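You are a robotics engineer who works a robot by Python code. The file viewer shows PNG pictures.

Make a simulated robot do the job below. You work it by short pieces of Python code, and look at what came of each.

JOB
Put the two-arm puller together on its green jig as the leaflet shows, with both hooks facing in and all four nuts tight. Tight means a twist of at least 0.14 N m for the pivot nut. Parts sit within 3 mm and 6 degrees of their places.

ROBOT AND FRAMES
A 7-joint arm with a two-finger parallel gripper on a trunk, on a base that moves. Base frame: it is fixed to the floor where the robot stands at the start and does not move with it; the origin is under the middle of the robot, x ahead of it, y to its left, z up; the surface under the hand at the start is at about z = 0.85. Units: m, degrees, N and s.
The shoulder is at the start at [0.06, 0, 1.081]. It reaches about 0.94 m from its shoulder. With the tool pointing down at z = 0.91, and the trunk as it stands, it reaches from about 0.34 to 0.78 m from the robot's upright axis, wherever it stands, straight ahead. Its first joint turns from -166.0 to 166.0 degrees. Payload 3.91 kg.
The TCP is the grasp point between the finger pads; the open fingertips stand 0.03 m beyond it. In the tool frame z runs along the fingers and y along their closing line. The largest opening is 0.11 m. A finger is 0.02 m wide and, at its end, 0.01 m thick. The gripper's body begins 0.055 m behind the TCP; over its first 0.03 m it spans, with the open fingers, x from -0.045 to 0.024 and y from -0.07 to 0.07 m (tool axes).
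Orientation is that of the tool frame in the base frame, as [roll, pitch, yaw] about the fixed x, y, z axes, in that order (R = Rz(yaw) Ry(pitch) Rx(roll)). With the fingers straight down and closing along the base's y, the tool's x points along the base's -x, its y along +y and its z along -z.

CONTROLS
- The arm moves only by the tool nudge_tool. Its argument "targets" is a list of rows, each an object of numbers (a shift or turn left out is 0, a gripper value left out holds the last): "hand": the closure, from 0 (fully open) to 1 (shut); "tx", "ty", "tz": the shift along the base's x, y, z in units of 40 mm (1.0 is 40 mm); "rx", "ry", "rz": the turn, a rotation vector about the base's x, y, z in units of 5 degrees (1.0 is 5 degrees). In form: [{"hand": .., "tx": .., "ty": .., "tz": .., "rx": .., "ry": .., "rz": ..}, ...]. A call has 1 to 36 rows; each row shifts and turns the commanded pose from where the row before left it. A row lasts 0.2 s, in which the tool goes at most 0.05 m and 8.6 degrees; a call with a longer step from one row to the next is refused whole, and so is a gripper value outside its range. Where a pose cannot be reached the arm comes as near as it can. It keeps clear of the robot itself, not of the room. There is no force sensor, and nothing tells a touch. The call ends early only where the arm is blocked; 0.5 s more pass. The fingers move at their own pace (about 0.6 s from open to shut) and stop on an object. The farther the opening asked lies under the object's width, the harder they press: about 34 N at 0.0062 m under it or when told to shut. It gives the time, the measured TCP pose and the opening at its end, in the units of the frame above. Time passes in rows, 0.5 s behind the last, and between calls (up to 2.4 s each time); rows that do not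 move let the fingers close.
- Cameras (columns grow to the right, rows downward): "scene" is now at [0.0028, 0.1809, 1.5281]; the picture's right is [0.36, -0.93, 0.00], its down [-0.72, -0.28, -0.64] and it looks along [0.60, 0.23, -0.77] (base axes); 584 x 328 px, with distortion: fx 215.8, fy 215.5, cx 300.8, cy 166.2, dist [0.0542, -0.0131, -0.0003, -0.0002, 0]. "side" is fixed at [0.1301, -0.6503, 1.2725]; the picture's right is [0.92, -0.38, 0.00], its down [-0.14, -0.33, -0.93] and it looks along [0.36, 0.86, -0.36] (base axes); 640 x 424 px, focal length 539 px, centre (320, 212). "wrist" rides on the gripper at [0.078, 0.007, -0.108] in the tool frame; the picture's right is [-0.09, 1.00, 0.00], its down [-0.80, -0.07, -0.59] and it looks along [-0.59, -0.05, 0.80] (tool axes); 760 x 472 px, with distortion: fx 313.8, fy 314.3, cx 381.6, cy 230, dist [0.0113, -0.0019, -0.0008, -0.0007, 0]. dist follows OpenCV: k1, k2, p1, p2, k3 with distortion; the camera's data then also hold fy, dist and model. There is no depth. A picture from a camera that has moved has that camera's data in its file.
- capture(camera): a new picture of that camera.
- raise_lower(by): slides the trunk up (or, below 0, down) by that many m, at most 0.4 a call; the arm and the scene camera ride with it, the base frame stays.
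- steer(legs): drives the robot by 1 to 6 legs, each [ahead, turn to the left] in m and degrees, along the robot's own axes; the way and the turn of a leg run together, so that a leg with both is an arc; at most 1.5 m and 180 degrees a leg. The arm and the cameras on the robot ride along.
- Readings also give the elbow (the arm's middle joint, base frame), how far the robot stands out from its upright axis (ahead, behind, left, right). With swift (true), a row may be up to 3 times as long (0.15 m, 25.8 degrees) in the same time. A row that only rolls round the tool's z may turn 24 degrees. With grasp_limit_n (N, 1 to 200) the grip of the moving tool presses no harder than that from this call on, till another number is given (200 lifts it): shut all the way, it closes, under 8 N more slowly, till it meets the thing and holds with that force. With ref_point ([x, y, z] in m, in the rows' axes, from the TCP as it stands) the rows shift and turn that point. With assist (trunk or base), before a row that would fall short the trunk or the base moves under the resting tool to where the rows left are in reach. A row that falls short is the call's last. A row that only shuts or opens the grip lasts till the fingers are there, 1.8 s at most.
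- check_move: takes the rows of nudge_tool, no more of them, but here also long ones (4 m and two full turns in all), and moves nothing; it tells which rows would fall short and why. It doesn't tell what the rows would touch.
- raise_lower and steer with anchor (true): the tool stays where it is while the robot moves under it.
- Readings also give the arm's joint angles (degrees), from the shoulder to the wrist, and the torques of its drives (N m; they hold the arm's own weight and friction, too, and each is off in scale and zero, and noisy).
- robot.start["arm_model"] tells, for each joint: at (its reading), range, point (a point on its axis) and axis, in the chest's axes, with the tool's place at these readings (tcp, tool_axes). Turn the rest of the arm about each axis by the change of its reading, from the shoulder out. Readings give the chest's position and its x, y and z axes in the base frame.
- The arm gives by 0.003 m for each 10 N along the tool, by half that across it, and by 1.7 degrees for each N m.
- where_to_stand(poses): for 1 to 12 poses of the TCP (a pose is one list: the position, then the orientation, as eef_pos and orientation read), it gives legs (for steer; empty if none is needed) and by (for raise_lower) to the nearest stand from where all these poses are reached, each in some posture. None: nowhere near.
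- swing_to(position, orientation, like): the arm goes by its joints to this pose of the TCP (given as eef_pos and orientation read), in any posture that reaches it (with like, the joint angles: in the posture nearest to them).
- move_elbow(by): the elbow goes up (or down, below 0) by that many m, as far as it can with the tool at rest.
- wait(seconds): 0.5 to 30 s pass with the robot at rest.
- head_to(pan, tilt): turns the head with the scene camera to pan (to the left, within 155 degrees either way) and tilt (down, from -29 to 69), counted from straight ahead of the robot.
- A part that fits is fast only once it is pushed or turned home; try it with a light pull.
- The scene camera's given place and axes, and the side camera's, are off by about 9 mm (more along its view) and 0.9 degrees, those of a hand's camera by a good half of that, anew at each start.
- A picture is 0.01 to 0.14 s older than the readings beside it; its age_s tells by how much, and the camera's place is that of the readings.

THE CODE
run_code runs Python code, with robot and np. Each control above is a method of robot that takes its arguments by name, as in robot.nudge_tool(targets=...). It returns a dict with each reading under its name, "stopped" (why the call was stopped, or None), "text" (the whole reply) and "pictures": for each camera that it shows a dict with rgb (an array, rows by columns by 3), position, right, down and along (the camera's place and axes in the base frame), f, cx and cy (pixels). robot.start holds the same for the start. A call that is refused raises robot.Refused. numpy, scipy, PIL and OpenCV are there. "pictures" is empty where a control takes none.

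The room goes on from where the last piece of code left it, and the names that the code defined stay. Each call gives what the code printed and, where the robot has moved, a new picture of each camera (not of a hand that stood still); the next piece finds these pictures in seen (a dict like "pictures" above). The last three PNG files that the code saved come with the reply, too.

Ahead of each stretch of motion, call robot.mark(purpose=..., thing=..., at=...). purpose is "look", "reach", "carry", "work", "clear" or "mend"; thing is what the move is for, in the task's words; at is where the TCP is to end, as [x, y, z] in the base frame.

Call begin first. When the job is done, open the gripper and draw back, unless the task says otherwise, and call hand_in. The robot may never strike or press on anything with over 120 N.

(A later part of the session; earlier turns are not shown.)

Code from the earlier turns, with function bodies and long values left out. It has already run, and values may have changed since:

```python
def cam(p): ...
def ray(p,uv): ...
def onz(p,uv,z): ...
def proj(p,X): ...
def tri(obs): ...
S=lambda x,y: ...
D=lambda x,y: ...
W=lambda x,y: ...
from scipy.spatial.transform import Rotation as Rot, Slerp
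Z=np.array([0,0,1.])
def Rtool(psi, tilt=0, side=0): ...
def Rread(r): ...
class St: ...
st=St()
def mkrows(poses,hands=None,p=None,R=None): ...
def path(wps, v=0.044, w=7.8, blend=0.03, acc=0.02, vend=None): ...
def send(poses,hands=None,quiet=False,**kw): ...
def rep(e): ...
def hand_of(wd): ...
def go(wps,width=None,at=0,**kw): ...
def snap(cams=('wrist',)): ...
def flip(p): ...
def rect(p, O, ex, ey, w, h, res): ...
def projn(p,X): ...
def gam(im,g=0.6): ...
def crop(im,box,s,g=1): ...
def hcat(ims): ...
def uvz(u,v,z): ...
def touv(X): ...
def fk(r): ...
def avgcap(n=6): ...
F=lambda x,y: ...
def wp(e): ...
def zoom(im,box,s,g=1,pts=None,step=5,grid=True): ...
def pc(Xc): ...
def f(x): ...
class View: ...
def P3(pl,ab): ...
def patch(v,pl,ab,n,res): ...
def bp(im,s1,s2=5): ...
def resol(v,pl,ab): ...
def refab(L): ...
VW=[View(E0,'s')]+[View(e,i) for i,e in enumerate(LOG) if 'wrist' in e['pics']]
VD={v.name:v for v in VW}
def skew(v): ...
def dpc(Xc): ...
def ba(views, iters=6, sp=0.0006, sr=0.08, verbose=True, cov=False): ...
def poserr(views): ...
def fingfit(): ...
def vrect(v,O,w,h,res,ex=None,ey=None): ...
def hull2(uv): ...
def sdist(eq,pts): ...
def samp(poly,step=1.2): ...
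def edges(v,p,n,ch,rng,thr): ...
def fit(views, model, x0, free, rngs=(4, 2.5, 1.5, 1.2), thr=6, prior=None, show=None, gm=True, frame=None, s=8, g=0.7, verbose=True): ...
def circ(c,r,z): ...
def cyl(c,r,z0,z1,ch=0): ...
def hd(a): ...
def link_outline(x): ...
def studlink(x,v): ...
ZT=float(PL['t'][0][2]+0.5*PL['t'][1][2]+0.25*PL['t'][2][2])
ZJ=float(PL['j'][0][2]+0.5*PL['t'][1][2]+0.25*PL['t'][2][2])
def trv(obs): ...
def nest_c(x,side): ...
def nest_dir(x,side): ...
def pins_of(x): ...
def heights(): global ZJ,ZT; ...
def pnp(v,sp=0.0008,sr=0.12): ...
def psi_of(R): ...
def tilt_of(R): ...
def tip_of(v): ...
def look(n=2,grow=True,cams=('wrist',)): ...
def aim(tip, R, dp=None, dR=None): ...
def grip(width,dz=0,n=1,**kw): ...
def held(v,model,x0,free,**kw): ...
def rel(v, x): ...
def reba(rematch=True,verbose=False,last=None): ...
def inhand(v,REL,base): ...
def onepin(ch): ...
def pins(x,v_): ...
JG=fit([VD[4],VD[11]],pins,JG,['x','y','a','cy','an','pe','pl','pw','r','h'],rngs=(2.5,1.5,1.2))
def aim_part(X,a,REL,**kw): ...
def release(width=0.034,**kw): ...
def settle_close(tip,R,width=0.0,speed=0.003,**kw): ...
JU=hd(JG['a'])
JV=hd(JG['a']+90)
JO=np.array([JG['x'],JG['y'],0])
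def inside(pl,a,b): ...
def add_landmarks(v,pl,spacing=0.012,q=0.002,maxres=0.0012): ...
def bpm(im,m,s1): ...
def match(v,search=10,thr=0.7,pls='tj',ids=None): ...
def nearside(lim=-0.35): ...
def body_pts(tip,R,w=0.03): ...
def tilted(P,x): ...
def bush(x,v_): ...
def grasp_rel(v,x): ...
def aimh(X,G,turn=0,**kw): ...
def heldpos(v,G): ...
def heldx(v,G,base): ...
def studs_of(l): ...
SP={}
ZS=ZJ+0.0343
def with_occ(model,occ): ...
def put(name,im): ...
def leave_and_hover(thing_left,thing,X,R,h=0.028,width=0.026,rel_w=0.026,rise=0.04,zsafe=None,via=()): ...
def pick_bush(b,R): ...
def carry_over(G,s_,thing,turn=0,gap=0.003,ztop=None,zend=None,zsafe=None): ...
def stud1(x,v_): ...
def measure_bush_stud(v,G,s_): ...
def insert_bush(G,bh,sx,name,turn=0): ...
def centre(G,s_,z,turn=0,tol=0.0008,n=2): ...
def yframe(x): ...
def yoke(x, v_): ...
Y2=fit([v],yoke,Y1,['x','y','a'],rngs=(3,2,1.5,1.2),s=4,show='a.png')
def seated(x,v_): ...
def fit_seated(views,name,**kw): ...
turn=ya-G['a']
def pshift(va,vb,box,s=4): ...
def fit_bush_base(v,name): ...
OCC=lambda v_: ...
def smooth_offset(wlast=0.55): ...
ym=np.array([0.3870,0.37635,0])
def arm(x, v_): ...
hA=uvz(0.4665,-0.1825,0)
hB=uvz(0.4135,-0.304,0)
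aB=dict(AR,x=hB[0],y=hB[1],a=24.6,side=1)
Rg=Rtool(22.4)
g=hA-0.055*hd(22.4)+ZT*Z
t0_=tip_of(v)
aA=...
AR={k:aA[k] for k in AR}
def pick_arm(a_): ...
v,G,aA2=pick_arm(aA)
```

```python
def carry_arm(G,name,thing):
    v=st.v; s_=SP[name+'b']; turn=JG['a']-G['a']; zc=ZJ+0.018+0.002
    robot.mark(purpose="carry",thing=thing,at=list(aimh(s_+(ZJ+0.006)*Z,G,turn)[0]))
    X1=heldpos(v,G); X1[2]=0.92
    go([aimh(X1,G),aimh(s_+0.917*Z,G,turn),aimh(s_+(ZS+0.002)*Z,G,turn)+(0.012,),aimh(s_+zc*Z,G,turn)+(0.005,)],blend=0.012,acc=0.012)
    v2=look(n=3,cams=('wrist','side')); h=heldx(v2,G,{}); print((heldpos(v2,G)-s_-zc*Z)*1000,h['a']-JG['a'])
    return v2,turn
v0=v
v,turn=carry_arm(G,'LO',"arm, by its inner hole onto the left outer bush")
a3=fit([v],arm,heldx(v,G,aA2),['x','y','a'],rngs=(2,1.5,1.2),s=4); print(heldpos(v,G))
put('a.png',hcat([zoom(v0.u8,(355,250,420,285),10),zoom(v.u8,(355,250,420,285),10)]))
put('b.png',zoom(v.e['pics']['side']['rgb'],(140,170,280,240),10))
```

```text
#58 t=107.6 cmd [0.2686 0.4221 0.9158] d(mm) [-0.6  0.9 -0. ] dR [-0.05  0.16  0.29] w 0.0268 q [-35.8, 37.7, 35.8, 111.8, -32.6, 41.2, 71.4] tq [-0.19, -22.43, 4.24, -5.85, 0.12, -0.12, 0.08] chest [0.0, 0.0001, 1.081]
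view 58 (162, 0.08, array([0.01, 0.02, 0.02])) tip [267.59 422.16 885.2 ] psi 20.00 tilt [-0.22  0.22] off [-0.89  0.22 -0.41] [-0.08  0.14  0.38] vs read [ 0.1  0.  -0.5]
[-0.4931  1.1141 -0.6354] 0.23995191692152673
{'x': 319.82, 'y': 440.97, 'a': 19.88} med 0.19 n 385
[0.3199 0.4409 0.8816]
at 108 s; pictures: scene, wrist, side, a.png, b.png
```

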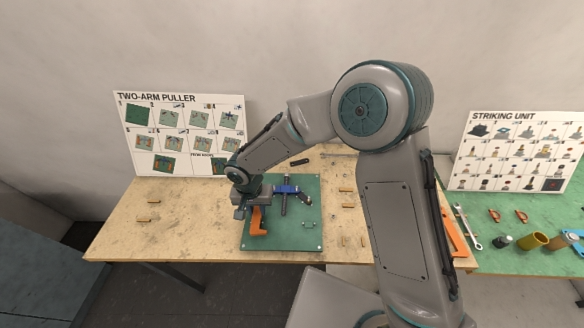

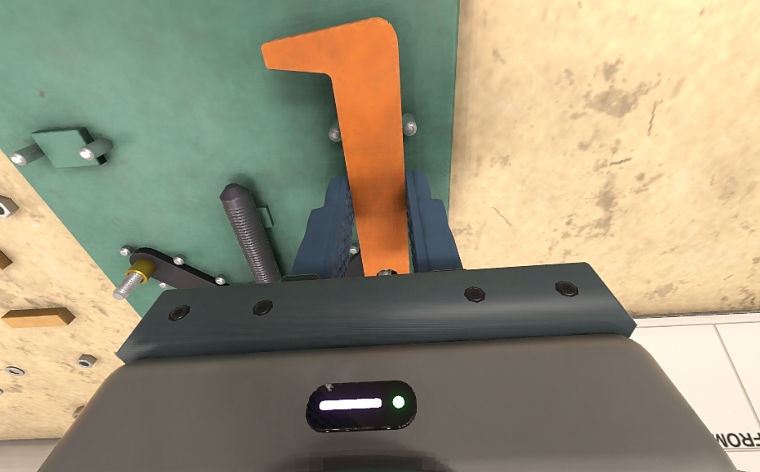

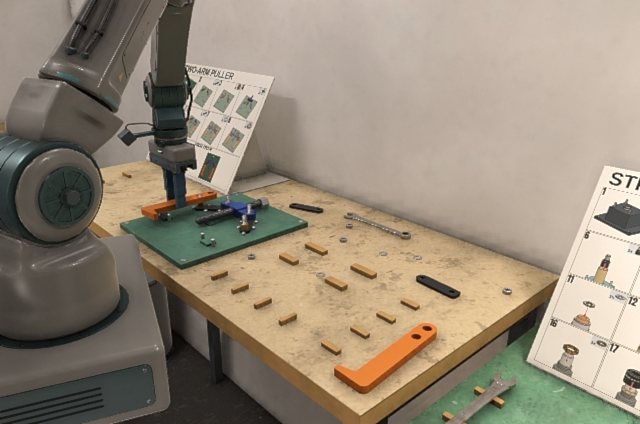

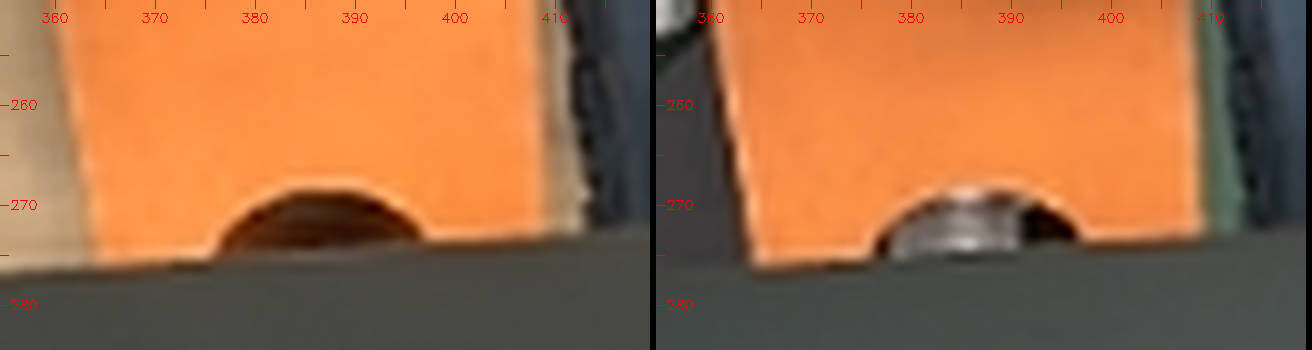

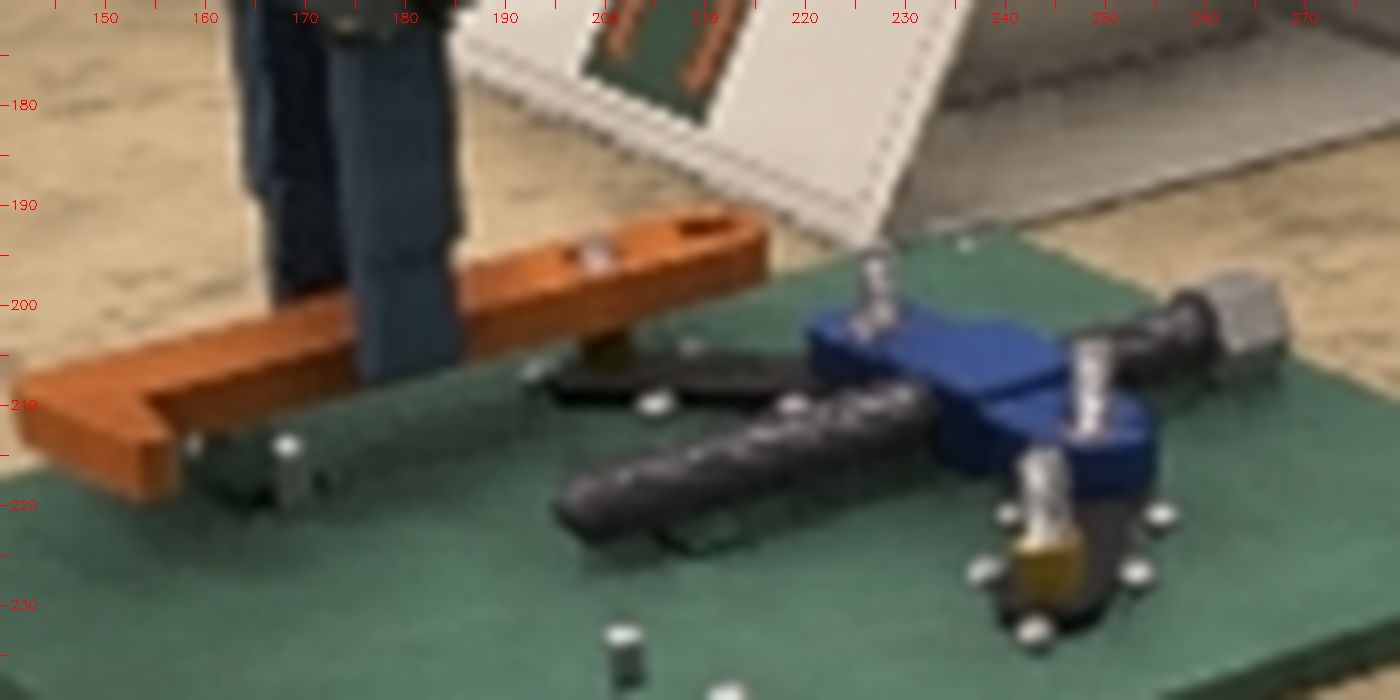

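```python
def jig(X): d=np.array(X)-JO; return np.array([d@JU,d@JV,np.array(X)[2]-ZJ])*1000
for uv_ in ((334,133),(411,125)): pass
t1=trv([(VD[58],(86,154)),(VD[18],(84.5,250))]); print(jig(t1[0]),t1[1])
t2=trv([(VD[58],(18,159)),(VD[18],(72.5,286))]); print(jig(t2[0]),t2[1])
t3=trv([(VD[12],(716,203)),(VD[18],(157,38))]); print(jig(t3[0]),t3[1])
def insert_arm(G,name,turn,base):
    v=st.v; s_=SP[name+'b']; smooth_offset(0.7)
    X=heldpos(v,G)
    if np.linalg.norm((X-s_)[:2])>0.0009:
        go([aimh(s_+(ZJ+0.0193)*Z,G,turn)+(0.0015,)],quiet=True); v=look(n=2,grow=False); print('centred',(heldpos(v,G)-s_-(ZJ+0.0193)*Z)*1000); smooth_offset(0.6)
    v1=v
    go([aimh(s_+(ZJ+0.019)*Z,G,turn)+(0.0015,),aimh(s_+(ZJ+0.0145)*Z,G,turn)+(0.002,)]); v=look(n=2,grow=False); d=(heldpos(v,G)-s_-(ZJ+0.0145)*Z)*1000
    sh=pshift(v1,v,(373,260,400,273),3); print('started',d,sh,heldx(v,G,{})['a'])
    if d[2]>1.3 or sh[1]=='edge' or abs(sh[0][1])>0.6: print('NOT ON'); return False
    smooth_offset()
    go([aimh(s_+(ZJ+0.006-0.0007)*Z,G,turn)+(0.004,)]); v=look(n=2,grow=False); v.contact=True; d=(heldpos(v,G)-s_-(ZJ+0.006)*Z)*1000
    sh=pshift(v1,v,(373,260,400,273),3); print('home',d,sh,heldx(v,G,{})['a'])
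    return d[2]<1.2
ok=insert_arm(G,'LO',turn,aA2)
```

```text
[-103.8945  -64.3226   14.439 ] [array([ 0.3, -0.2]), array([-0.1,  0.3])]
[-103.7563 -101.3596   13.8326] [array([ 0.3, -0.2]), array([-0.1,  0.2])]
[-104.255    63.9272   15.1654] [array([-0.5,  0.1]), array([-0.5, -0.3])]
view 59 (175, 0.07, array([0.01, 0.02, 0.02])) tip [268.09 421.65 884.61] psi 19.49 tilt [-0.24  0.26] off [-0.53  0.76 -0.66] [-0.35  0.25  0.11] vs read [ 0.3 -0.3 -0. ]
centred [ 0.1655  0.1359 -0.5624]
#60 t=109.2 cmd [0.2686 0.4207 0.9109] d(mm) [-0.9 -0.3 -1.3] dR [ 0.13  0.19 -0.15] w 0.0268 q [-36.1, 37.7, 35.0, 112.6, -33.2, 39.5, 72.3] tq [-0.63, -21.68, 4.09, -6.05, 0.06, -0.06, 0.14] chest [0.0001, 0.0002, 1.081]
view 60 (171, 0.07, array([0.01, 0.02, 0.02])) tip [267.7  420.72 879.9 ] psi 19.47 tilt [0.41 0.02] off [-0.9  -0.19 -0.76] [ 0.03  0.13 -0.18] vs read [-0.5  0.5  0.1]
started [-0.198  -0.7753 -0.0479] ((0.26, 0.18), 0.76) 19.2830322189026
#61 t=110.1 cmd [0.2688 0.4212 0.9018] d(mm) [-0.2 -0.2 -0.2] dR [-0.09 -0.04  0.16] w 0.0268 q [-37.0, 38.9, 34.3, 112.1, -33.9, 39.5, 72.3] tq [-0.42, -20.3, 4.19, -5.54, 0.19, -0.24, 0.12] chest [0.0005, 0.0002, 1.0819]
view 61 (158, 0.08, array([0.01, 0.02, 0.02])) tip [268.08 421.87 871.97] psi 20.07 tilt [-0.12 -0.06] off [-0.76  0.77  0.41] [-0.12 -0.06  0.13] vs read [-0.3  0.7 -0.1]
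home [-0.0114  0.8882  0.418 ] ((-0.78, -0.86), 0.47) 19.88219208744658
at 110 s; pictures: scene, wrist, side
```

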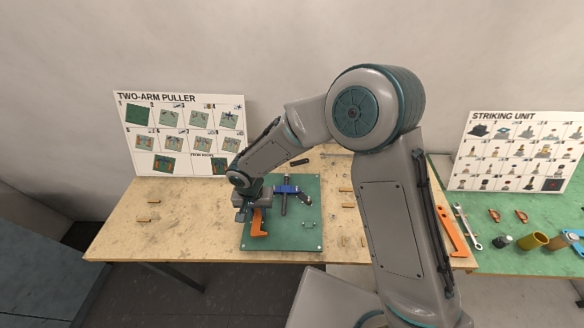

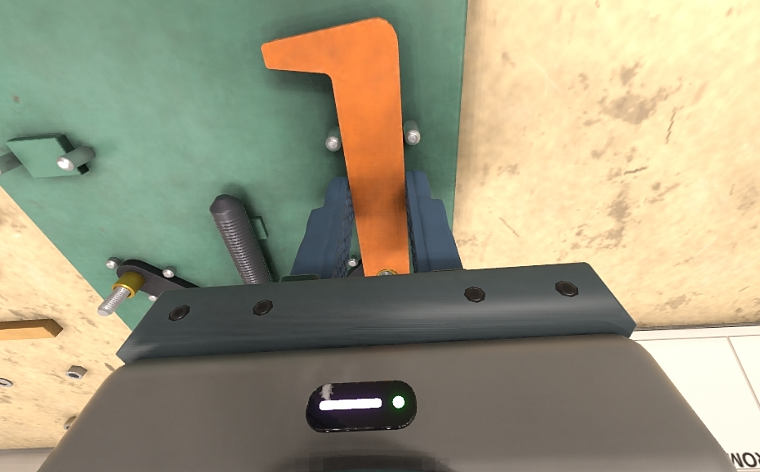

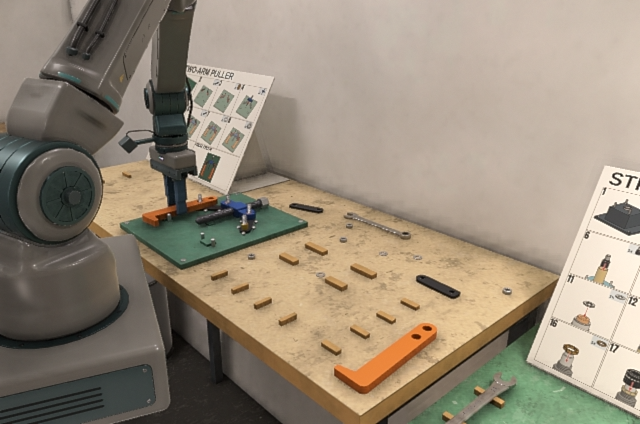

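```python
q=fit_seated([VD[61],VD[55]],'RO'); SP['ROb']=np.array([q['xb'],q['yb'],0]); SP['RO']=np.array([q['x'],q['y'],0])
aB=fit([VD['s'],VD[56],VD[39]],arm,dict(aB,**AR),['x','y','a'],rngs=(4,2.5,1.5,1.2),s=4)
Rg=Rtool(aB['a']); g=np.array([aB['x'],aB['y'],ZT])-0.055*hd(aB['a'])
v=leave_and_hover("left arm on the jig","arm with the hook to the left",g,Rg,h=0.05,width=0.042,rel_w=0.038,rise=0.04,zsafe=0.92)
v,G,aB2=pick_arm(aB)
put('a.png',G['im'])
```

```text
{'x': 374.93, 'y': 284.27, 'xb': 375.16, 'yb': 284.38} med 0.25 n 218
{'x': 491.55, 'y': -145.96, 'a': 24.16} med 0.3 n 1088
#63 t=115.0 cmd [ 0.4421 -0.1692  0.93  ] d(mm) [-0.2  0.1 -2. ] dR [-0.07  0.07 -0.13] w 0.0414 q [53.1, 29.8, 35.2, 122.0, -28.5, 36.5, -21.9] tq [-0.73, -18.05, 2.56, -4.63, 0.05, -0.11, 0.14] chest [-0.0003, -0.0005, 1.0803]
view 63 (58, 0.06, array([0.1 , 0.11, 0.25])) tip [ 442.06 -167.82  898.3 ] psi 23.92 tilt [0.13 0.06] off [-0.04  1.35 -1.52] [ 0.02 -0.   -0.12] vs read [-0.1  0.5  0.2]
{'x': 491.57, 'y': -145.95, 'a': 24.43} med 0.2 n 594
#64 t=116.7 cmd [ 0.4415 -0.17    0.8848] d(mm) [-0.8  1.6 -2.5] dR [0.11 0.04 0.16] w 0.0267 q [48.8, 35.0, 29.7, 122.7, -33.8, 30.6, -18.4] tq [-0.59, -19.58, 2.45, -4.18, 0.08, -0.15, 0.22] chest [-0.0003, -0.0004, 1.0803]
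view 64 (62, 0.07, array([0.04, 0.07, 0.16])) tip [ 441.5  -169.47  852.75] psi 24.75 tilt [0.05 0.02] off [-0.01  0.54 -1.81] [0.07 0.01 0.21] vs read [0.8 0.  0.4]
{'x': 491.78, 'y': -145.96, 'a': 24.66} med 0.43 n 389
[-55.499    0.2993   2.5202] -0.09751930469205661
at 117 s; pictures: scene, wrist, side, a.png
```

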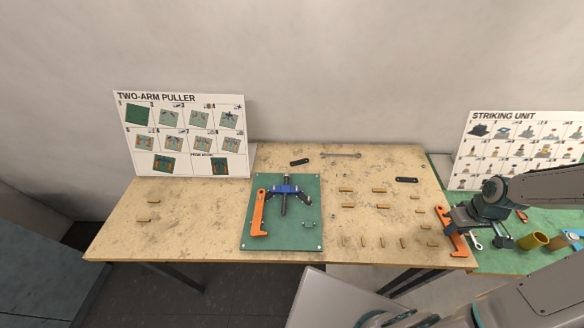

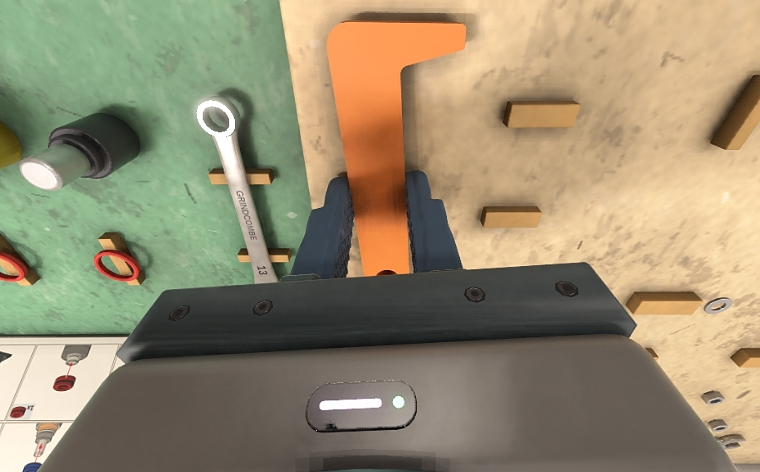

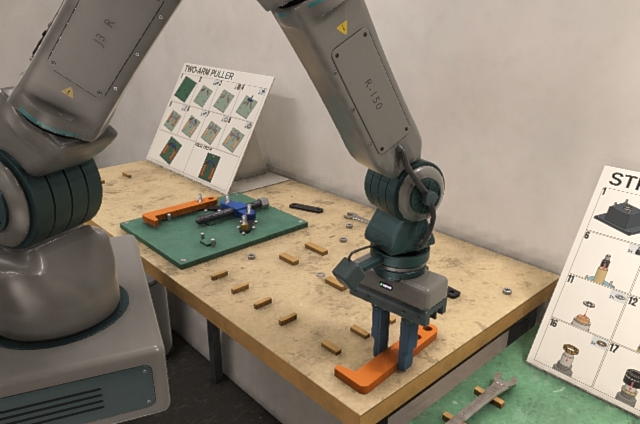

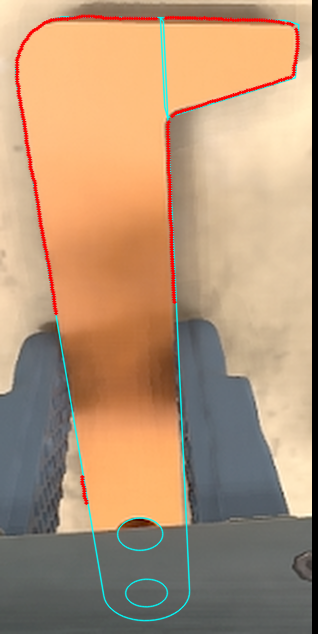

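```python
DPJ=np.array([-0.0005,0.0003,-0.0003]); DRJ=Rot.from_rotvec([-0.05,0.12,0.18],degrees=True)
s_=SP['ROb']; turn=JG['a']-G['a']; zc=ZJ+0.018+0.0022
robot.mark(purpose="carry",thing="arm, by its inner hole onto the right outer bush",at=list(aimh(s_+(ZJ+0.006)*Z,G,turn)[0]))
X1=heldpos(v,G); X1[2]=0.915; kw=dict(dp=DPJ,dR=DRJ); v0=v
go([aimh(X1,G),aimh(np.array([0.475,0.08,0.917]),G,turn/2,**kw),aimh(s_+0.917*Z,G,turn,**kw),aimh(s_+(ZS+0.002)*Z,G,turn,**kw)+(0.012,),aimh(s_+zc*Z,G,turn,**kw)+(0.005,)],blend=0.012,acc=0.012)
v=look(n=3,cams=('wrist','side')); print((heldpos(v,G)-s_-zc*Z)*1000,heldx(v,G,{})['a']-JG['a'])
a3=fit([v],arm,heldx(v,G,aB2),['x','y','a'],rngs=(2,1.5,1.2),s=4); print(heldpos(v,G))
put('a.png',hcat([zoom(v0.u8,(355,250,420,285),10),zoom(v.u8,(355,250,420,285),10)]))
put('b.png',zoom(v.e['pics']['side']['rgb'],(150,180,290,260),10))
```

```text
#65 t=120.8 cmd [0.3235 0.2651 0.9155] d(mm) [-0.3  1.5 -0.6] dR [0.02 0.05 0.21] w 0.0268 q [-14.0, 27.8, 36.1, 130.4, -32.6, 30.6, 56.0] tq [-0.67, -17.85, 2.55, -5.33, 0.04, -0.13, 0.13] chest [0.0006, 0.0005, 1.0806]
view 65 (110, 0.11, array([0.02, 0.02, 0.02])) tip [323.74 266.59 883.98] psi 19.62 tilt [ 0.12 -0.06] off [ 0.2   1.44 -1.29] [0.02 0.05 0.13] vs read [-0.3 -0.1  0. ]
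[ 0.7548  1.1311 -0.902 ] -0.0489370972157559
{'x': 376.12, 'y': 285.18, 'a': 19.43} med 0.25 n 392
[0.3759 0.2855 0.8816]
at 121 s; pictures: scene, wrist, side, a.png, b.png
```

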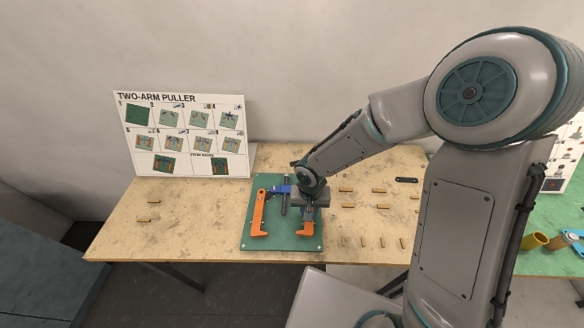

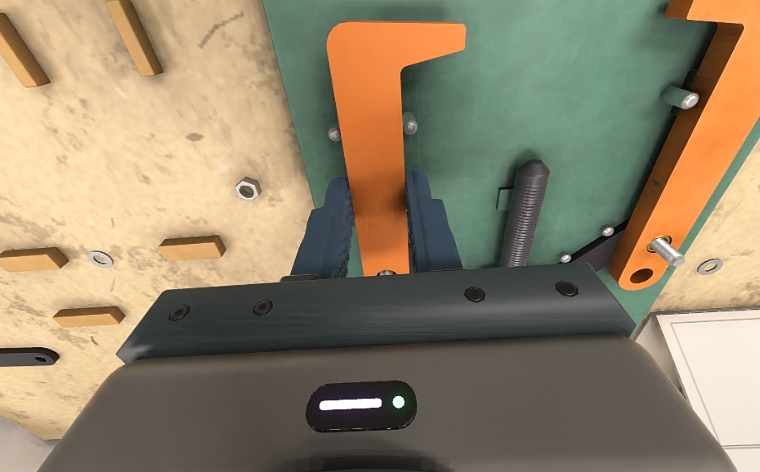

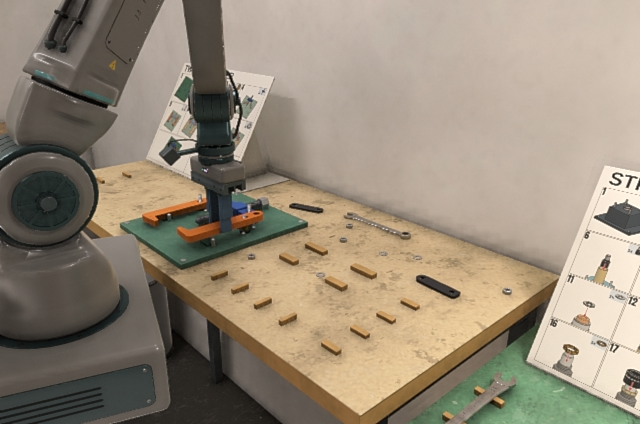

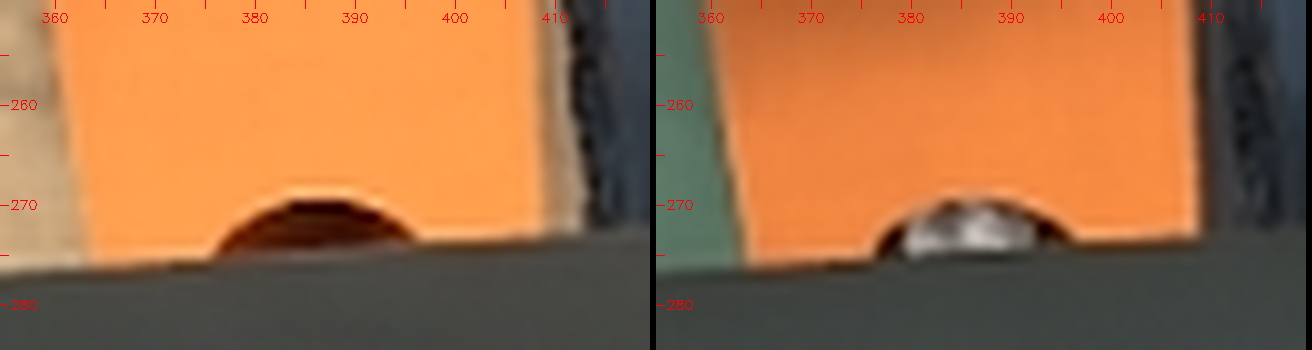

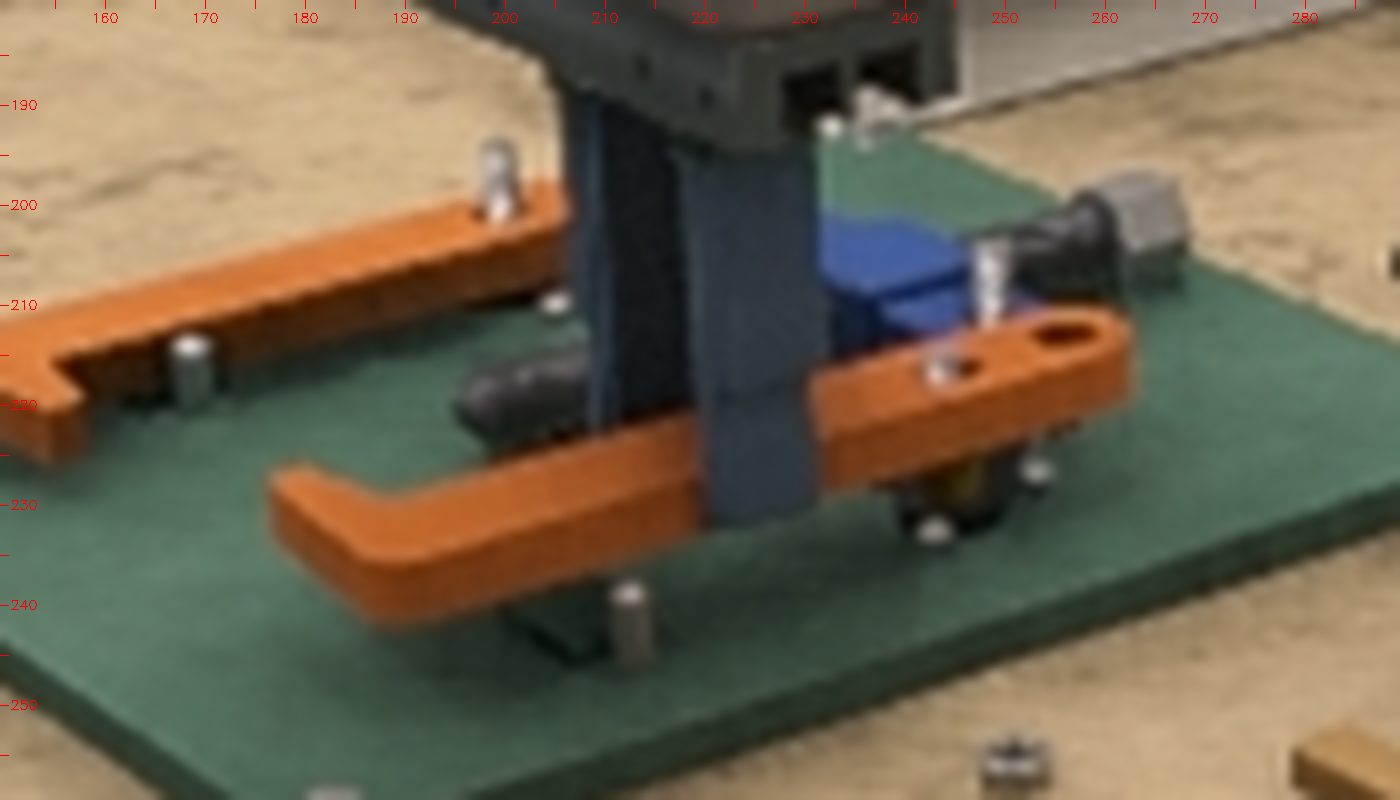

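```python
G=grasp_rel(v,dict(x=(a3['x']+heldpos(v,G)[0])/2,y=(a3['y']+heldpos(v,G)[1])/2,z=a3['z'],a=(a3['a']+heldx(v,G,{})['a'])/2)); turn=JG['a']-G['a']
G['R']=Rtool(psi_of(v.R))
ok=insert_arm(G,'RO',turn,aB2)
def toplink(x,v_):
    c=np.array([x['x'],x['y'],0]);o=link_outline(x);z=x['z']
    return [(circ(c+s*x['sp']/2*hd(x['a']),x['rh'],z+x['t']),'any',None,'thru') for s in(-1,1)]+[(np.vstack([o+z*Z,o+(z+x['t'])*Z]),'dark')]
TL=dict(z=ZT,t=0.006,w=0.022,sp=0.06,rc=0.0055,ex=0.0108,rh=0.0045)
a=VD[8].onz((255,151),ZT+0.006);b=VD[8].onz((152,190),ZT+0.006);c=(a+b)/2
t1=fit([VD[7],VD[8],VD[27],VD[23]],toplink,dict(TL,x=c[0],y=c[1],a=np.degrees(np.arctan2(*(b-a)[1::-1]))),['x','y','a','t','w','sp','rh'],s=4)
a=VD[15].onz((171,169),ZT+0.006);b=VD[15].onz((170,37),ZT+0.006);c=(a+b)/2
t2=fit([VD[14],VD[15],VD[33]],toplink,dict(TL,x=c[0],y=c[1],a=np.degrees(np.arctan2(*(b-a)[1::-1]))),['x','y','a','t','w','sp','rh'],s=4)
put('a.png',t1['_im']);put('b.png',t2['_im'])
```

```text
view 66 (128, 0.08, array([0.02, 0.02, 0.02])) tip [323.35 265.75 883.56] psi 19.65 tilt [ 0.12 -0.06] off [ 0.48  1.21 -1.43] [ 0.14 -0.02  0.07] vs read [ 0.1 -0.7 -0. ]
centred [ 0.458   0.1563 -0.4307]
#67 t=122.1 cmd [0.3226 0.2645 0.9106] d(mm) [-0.1  0.7 -2. ] dR [0.23 0.02 0.05] w 0.0268 q [-14.5, 28.2, 35.4, 130.8, -33.2, 29.7, 56.5] tq [-0.45, -17.65, 2.66, -4.78, 0.01, -0.11, 0.16] chest [0.0006, 0.0004, 1.0806]
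view 67 (126, 0.08, array([0.02, 0.02, 0.02])) tip [322.85 264.7  879.23] psi 19.64 tilt [ 0.09 -0.03] off [ 0.21  0.17 -1.17] [ 0.23 -0.04 -0.01] vs read [ 0.  -0.4  0.8]
started [-0.0383 -0.9012 -0.0003] ((0.74, 0.24), 0.77) 19.501228051682624
#68 t=123.0 cmd [0.3227 0.265  0.9013] d(mm) [ 0.5  1.3 -1.8] dR [ 0.36 -0.1  -0.02] w 0.0268 q [-15.9, 29.3, 33.9, 130.7, -34.6, 28.6, 57.8] tq [-1.14, -17.08, 2.82, -4.14, 0.1, -0.35, 0.11] chest [0.0005, 0.0001, 1.0807]
view 68 (114, 0.09, array([0.02, 0.02, 0.02])) tip [323.14 265.7  870.89] psi 19.62 tilt [ 0.11 -0.03] off [ 0.39  0.62 -0.25] [ 0.34 -0.08 -0.1 ] vs read [-0.2 -0.3  0.6]
home [0.2544 0.0785 0.1741] ((0.23, 0.04), 0.58) 19.47873422375874
{'x': 542.64, 'y': 382.55, 'a': -50.56, 't': 6.02, 'w': 21.92, 'sp': 60.02, 'rh': 4.51} med 0.12 n 1301
{'x': 606.98, 'y': -26.62, 'a': 106.62, 't': 6.07, 'w': 21.82, 'sp': 60.05, 'rh': 4.64} med 0.12 n 1209
at 123 s; pictures: scene, wrist, side, a.png, b.png
```

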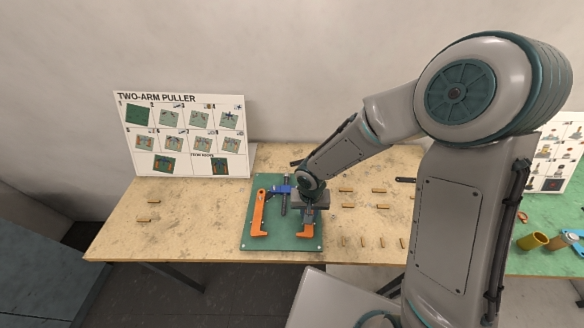

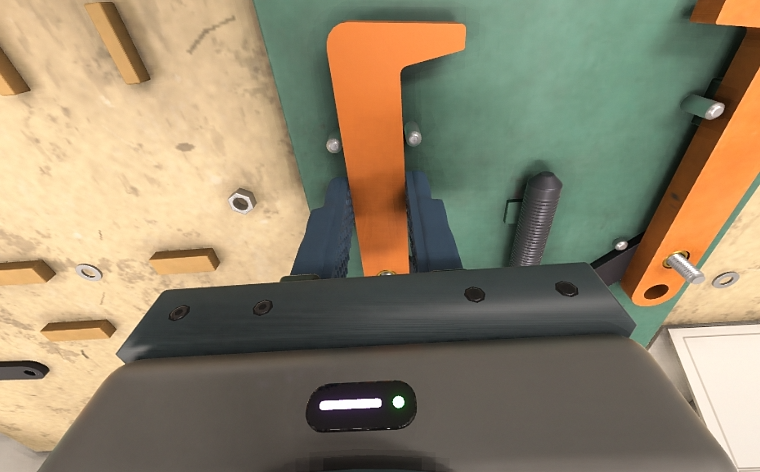

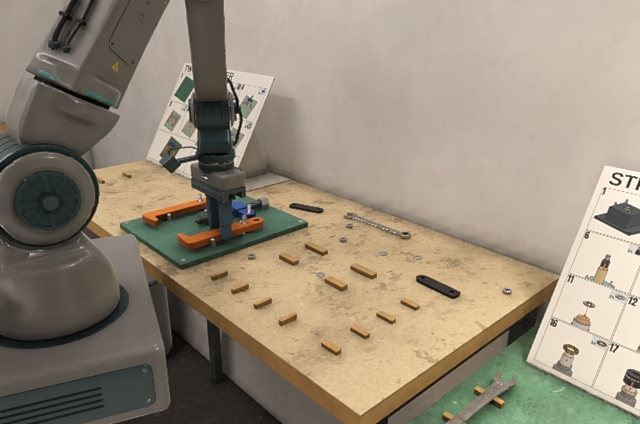

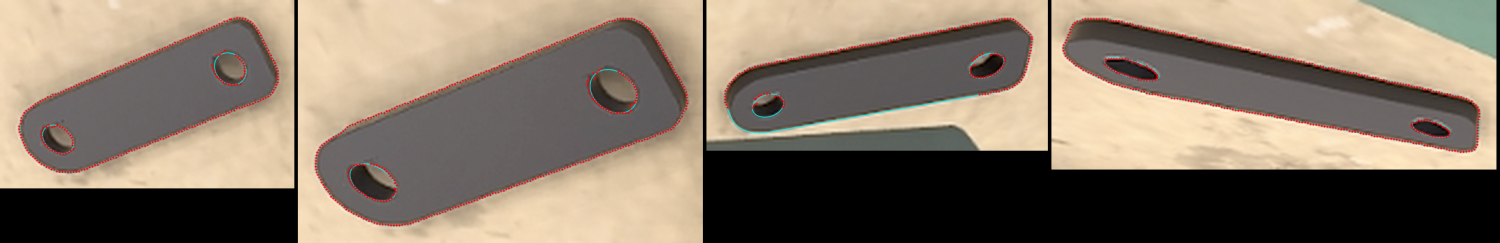

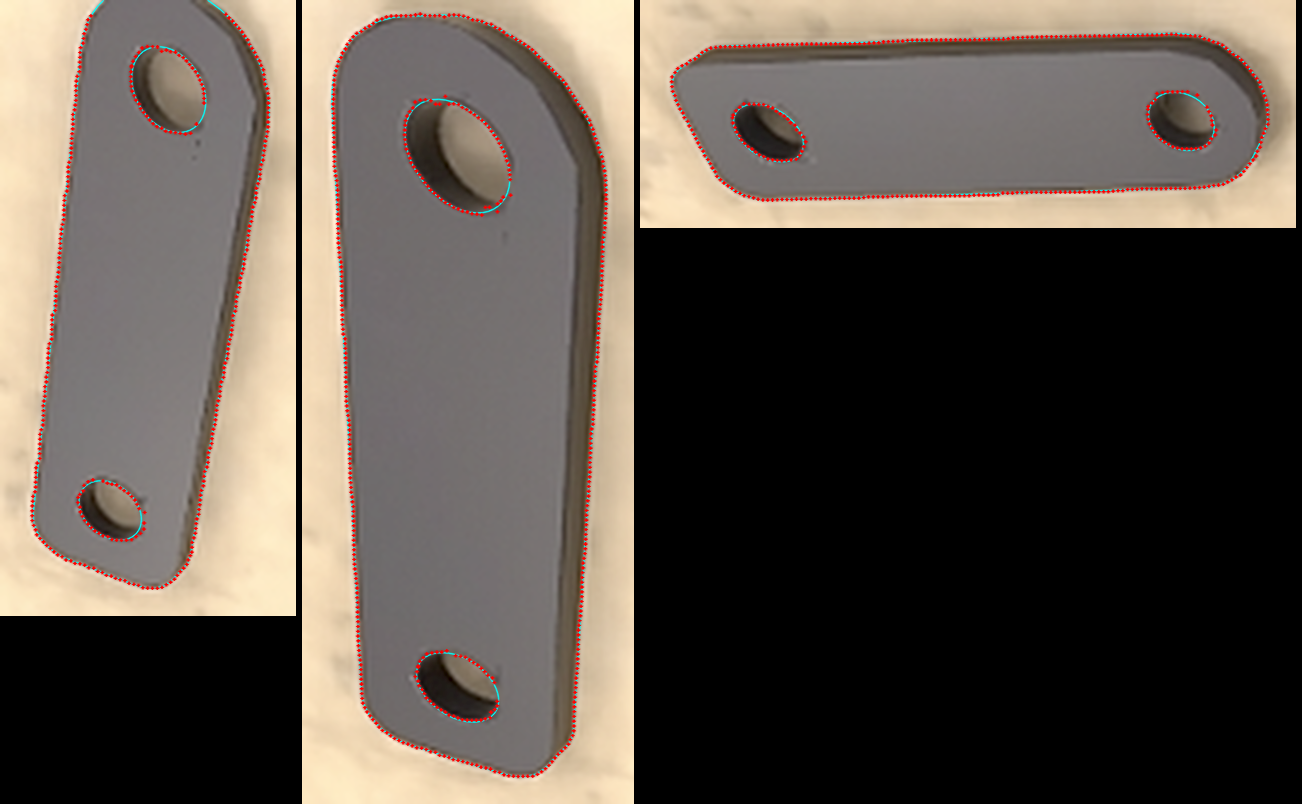

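```python
TL.update(rh=0.00455)
def pick_top(t_,flip=False):
    v=st.v; t_=fit([v],toplink,dict(t_,**TL),['x','y','a'],rngs=(3,2,1.5,1.2),s=5)
    Rg=Rtool(t_['a']+(180 if flip else 0)); st.dp=st.dp*np.array([0.7,0.7,0.7])
    settle_close(np.array([t_['x'],t_['y'],ZT+0.0013]),Rg,speed=0.012,grasp_limit_n=30)
    v=look(n=3); t3=fit([v],toplink,t_,['x','y','a'],rngs=(3,2,1.5,1.2),s=5); G=grasp_rel(v,t3); G['im']=t3['_im']; print(G['d']*1000,G['a']-psi_of(v.R))
    return v,G,t3
v=leave_and_hover("right arm on the jig","top link behind the jig",(t1['x'],t1['y'],ZT),Rtool(t1['a']),h=0.022,width=0.034,rel_w=0.038,rise=0.04,zsafe=0.915)
v,G,t1g=pick_top(t1); put('a.png',G['im'])
```

```text
#70 t=126.6 cmd [0.5423 0.3819 0.9027] d(mm) [-0.3  1.  -1.7] dR [ 0.13 -0.13 -0.04] w 0.0339 q [-27.7, 52.1, 18.0, 77.5, -18.0, 53.3, 100.6] tq [-0.27, -26.61, 2.13, -6.41, 0.05, -0.16, 0.08] chest [0.001, 0.0002, 1.0818]
view 70 (83, 0.13, array([0.02, 0.02, 0.04])) tip [542.31 383.88 871.18] psi -50.48 tilt [-0.27 -0.06] off [ 0.03  2.09 -1.3 ] [ 0.08 -0.13 -0.02] vs read [-0.8  0.8 -0.1]
{'x': 542.6, 'y': 382.47, 'a': -50.58} med 0.18 n 282
#71 t=128.1 cmd [0.5426 0.381  0.8826] d(mm) [ 0.2  0.7 -3.1] dR [-0.14 -0.18  0.06] w 0.0211 q [-28.0, 53.8, 17.4, 77.7, -18.2, 51.4, 100.6] tq [-0.69, -26.93, 2.34, -6.78, 0.14, -0.02, 0.07] chest [0.0011, 0.0002, 1.0818]
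view 71 (85, 0.16, array([0.02, 0.01, 0.03])) tip [542.75 382.44 851.04] psi -50.48 tilt [-0.29  0.02] off [ 0.18  1.59 -1.41] [-0.22 -0.11  0.09] vs read [-0.5  0.1  0.6]
{'x': 542.61, 'y': 382.62, 'a': -50.5} med 0.19 n 220
[0.2313 0.007  0.7996] -0.02525294750218876
at 128 s; pictures: scene, wrist, side, a.png
```

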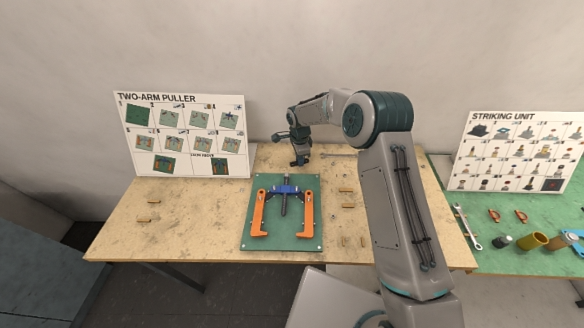

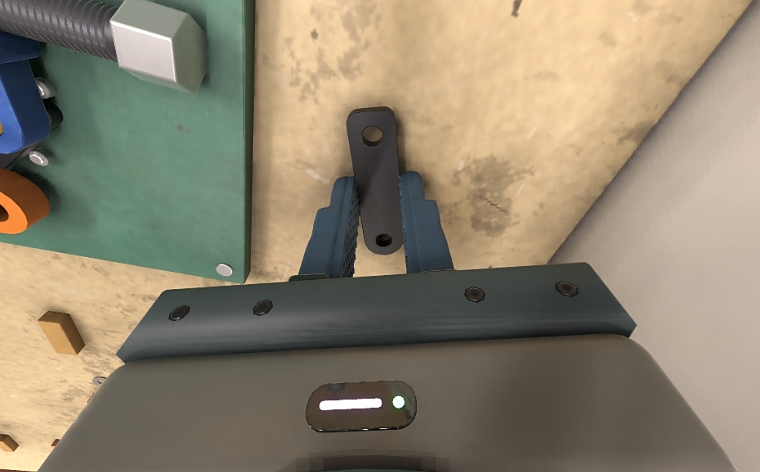

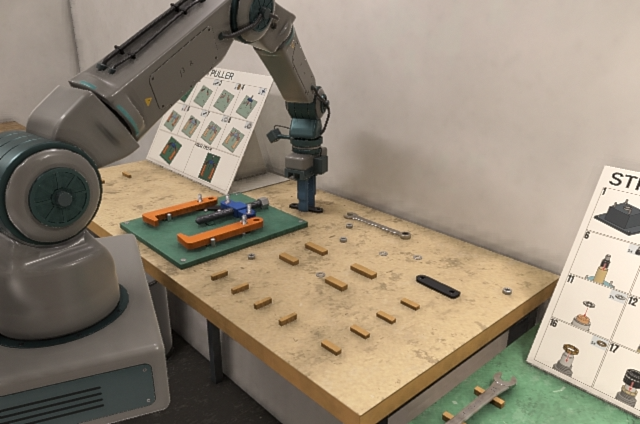

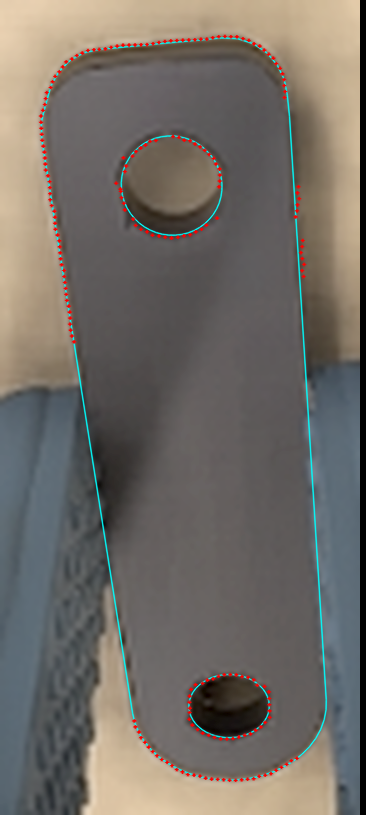

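```python
reba(last=14)
def studz(x,v_): return [(cyl((x['x'],x['y']),0.0039,x['z0'],ZS,0.001),'any')]
ims=[]
def vis(v_,X):
    c,R=v_.cam(); Xc=(X-c)@R
    if Xc[2]<0.05 or abs(Xc[0]/Xc[2])>1.25 or abs(Xc[1]/Xc[2])>0.75: return False
    q=pc(Xc).astype(int)
    if not hasattr(v_,'gm'): v_.gm=v_.grip_mask()
    return 6<q[0]<753 and 6<q[1]<465 and not v_.gm[q[1],q[0]]
for nm in ('LO','LI','RI','RO'):
    vs_=[w_ for w_ in VW if isinstance(w_.name,int) and w_.name>=55 and vis(w_,SP[nm]+(ZS-0.005)*Z)]
    print(nm,SP[nm]*1000,[w_.name for w_ in vs_])
    for w_ in vs_[-4:]:
        q=fit([w_],studz,dict(x=SP[nm][0],y=SP[nm][1],z0=ZJ+0.018),['x','y'],rngs=(2.5,1.5,1.2),s=6); ims.append(q['_im'])
put('a.png',hcat(ims))
put('b.png',VD[70].u8)
```

```text
LO [320.078  439.5893   0.    ] [55, 65, 66, 67, 68]
{'x': 320.1, 'y': 439.4} med 0.25 n 61
{'x': 320.2, 'y': 439.65} med 0.24 n 67
{'x': 320.17, 'y': 439.52} med 0.29 n 69
{'x': 320.56, 'y': 440.72} med 0.19 n 69
LI [373.9607 413.1409   0.    ] []
RI [399.8283 338.3533   0.    ] []
RO [374.9339 284.2689   0.    ] [55, 61]
{'x': 374.91, 'y': 284.27} med 0.31 n 71
{'x': 375.94, 'y': 283.47} med 0.16 n 43
at 128 s; pictures: a.png, b.png
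```

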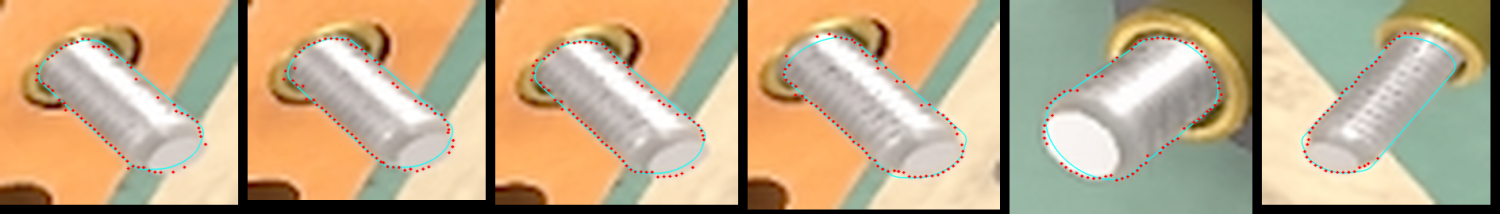

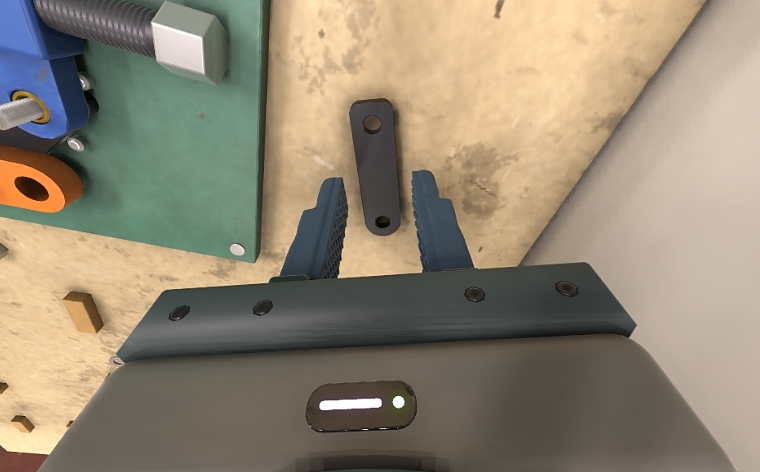

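```python
lc=(SP['LO']+SP['LI'])/2; d=SP['LI']-SP['LO']; la=np.degrees(np.arctan2(d[1],d[0])); turn=la-G['a']; print(lc,la,turn)
robot.mark(purpose="carry",thing="top link, onto the left studs",at=list(aimh(lc+(ZJ+0.018)*Z,G,turn)[0]))
X1=heldpos(v,G); X1[2]=0.912; kw=dict(dp=np.array([0,0.0008,-0.0005]),dR=DRJ)
go([aimh(X1,G),aimh(lc+0.048*hd(la+90)+0.012*hd(la)+0.912*Z,G,turn,**kw)],blend=0.03)
v=look(n=4)
def studtop(x,v_):
    c=(x['x'],x['y']); return [(circ(c,x['rt'],x['zs']),'any',None,'thru'),(cyl(c,0.0039,x['z0'],x['zs'],0.0009),'any')]
ims=[]
for nm in ('LO','LI','RI'):
    if vis(v,SP[nm]+ZS*Z):
        q=fit([v],studz,dict(x=SP[nm][0],y=SP[nm][1],z0=ZJ+0.018),['x','y'],rngs=(2.5,1.5,1.2),s=10); ims.append(q['_im']); SP[nm+'n']=np.array([q['x'],q['y'],0])
put('a.png',hcat(ims))
```

```text
[0.347  0.4264 0.    ] -26.144156735885527 24.358739261475503
#72 t=130.1 cmd [0.3791 0.4634 0.9435] d(mm) [ 0.5 -0.7 -0.9] dR [-0.17 -0.14  0.2 ] w 0.021 q [-39.3, 42.5, 24.2, 90.8, -21.3, 51.4, 97.4] tq [0.08, -24.36, 3.01, -6.8, 0.15, -0.05, 0.11] chest [0.0019, -0.0002, 1.081]
view 72 (95, 0.14, array([0.05, 0.03, 0.04])) tip [378.92 464.4  911.64] psi -26.12 tilt [-0.28 -0.36] off [-0.36  1.13 -1.66] [-0.05 -0.14  0.17] vs read [-1.3  0.6 -0.3]
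{'x': 320.02, 'y': 439.68} med 0.23 n 57
at 130 s; pictures: scene, wrist, side, a.png
```

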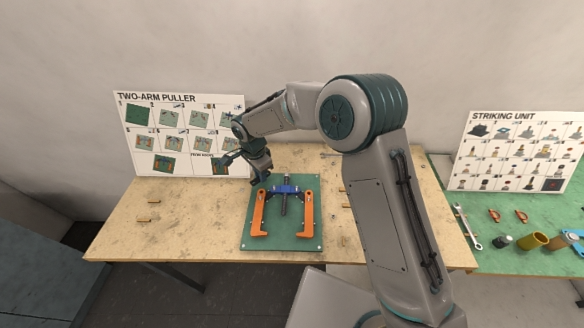

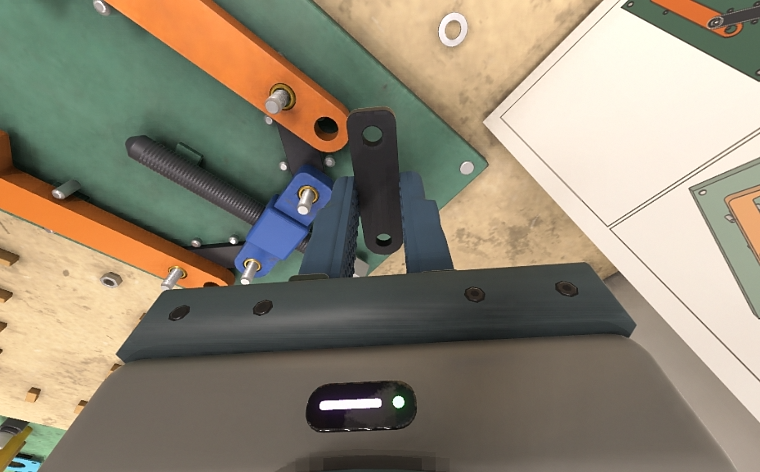

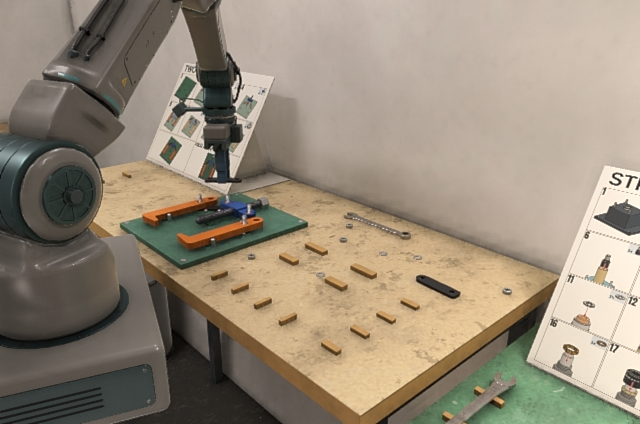

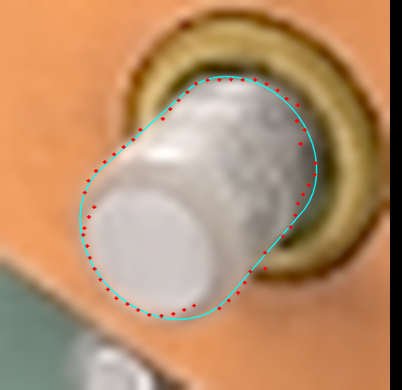

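```python
def studh(x,v_): return [(cyl((x['x'],x['y']),x['r'],ZJ+0.018,x['zs'],0.001),'any')]
q=fit([v,VD[65],VD[66],VD[67]],studh,dict(x=SP['LO'][0],y=SP['LO'][1],zs=ZS,r=0.0039),['x','y','zs','r'],rngs=(2.5,1.5,1.2),s=10); print(q['zs']-ZJ)
ims=[]
for nm in ('LO','LI','RI'):
    q=fit([v],studz,dict(x=SP[nm][0],y=SP[nm][1],z0=ZJ+0.018),['x','y'],rngs=(2.5,1.5,1.2),s=10,gm=False); ims.append(q['_im']); SP[nm+'n']=np.array([q['x'],q['y'],0])
put('b.png',hcat(ims))
print(np.linalg.norm(SP['LOn']-SP['LIn']),np.linalg.norm(SP['RIn']-SP['LIn']))
th=fit([v],toplink,heldx(v,G,t1g),['x','y','a'],rngs=(2,1.5,1.2),s=5); print(heldx(v,G,{}))
```

```text
{'x': 320.2, 'y': 439.65, 'zs': 897.19, 'r': 3.79} med 0.28 n 277
0.03494474856952512
{'x': 320.02, 'y': 439.68} med 0.23 n 57
{'x': 374.39, 'y': 413.34} med 0.19 n 45
{'x': 400.39, 'y': 338.58} med 0.27 n 48
0.060413258961435026 0.07915659171709166
{'x': 378.8, 'y': 464.43, 'a': -26.13} med 0.16 n 227
{'x': np.float64(0.37872024042541585), 'y': np.float64(0.4644998301906647), 'z': np.float64(0.9108434396749493), 'a': np.float64(-26.149338134353034)}
at 130 s; pictures: b.png
```

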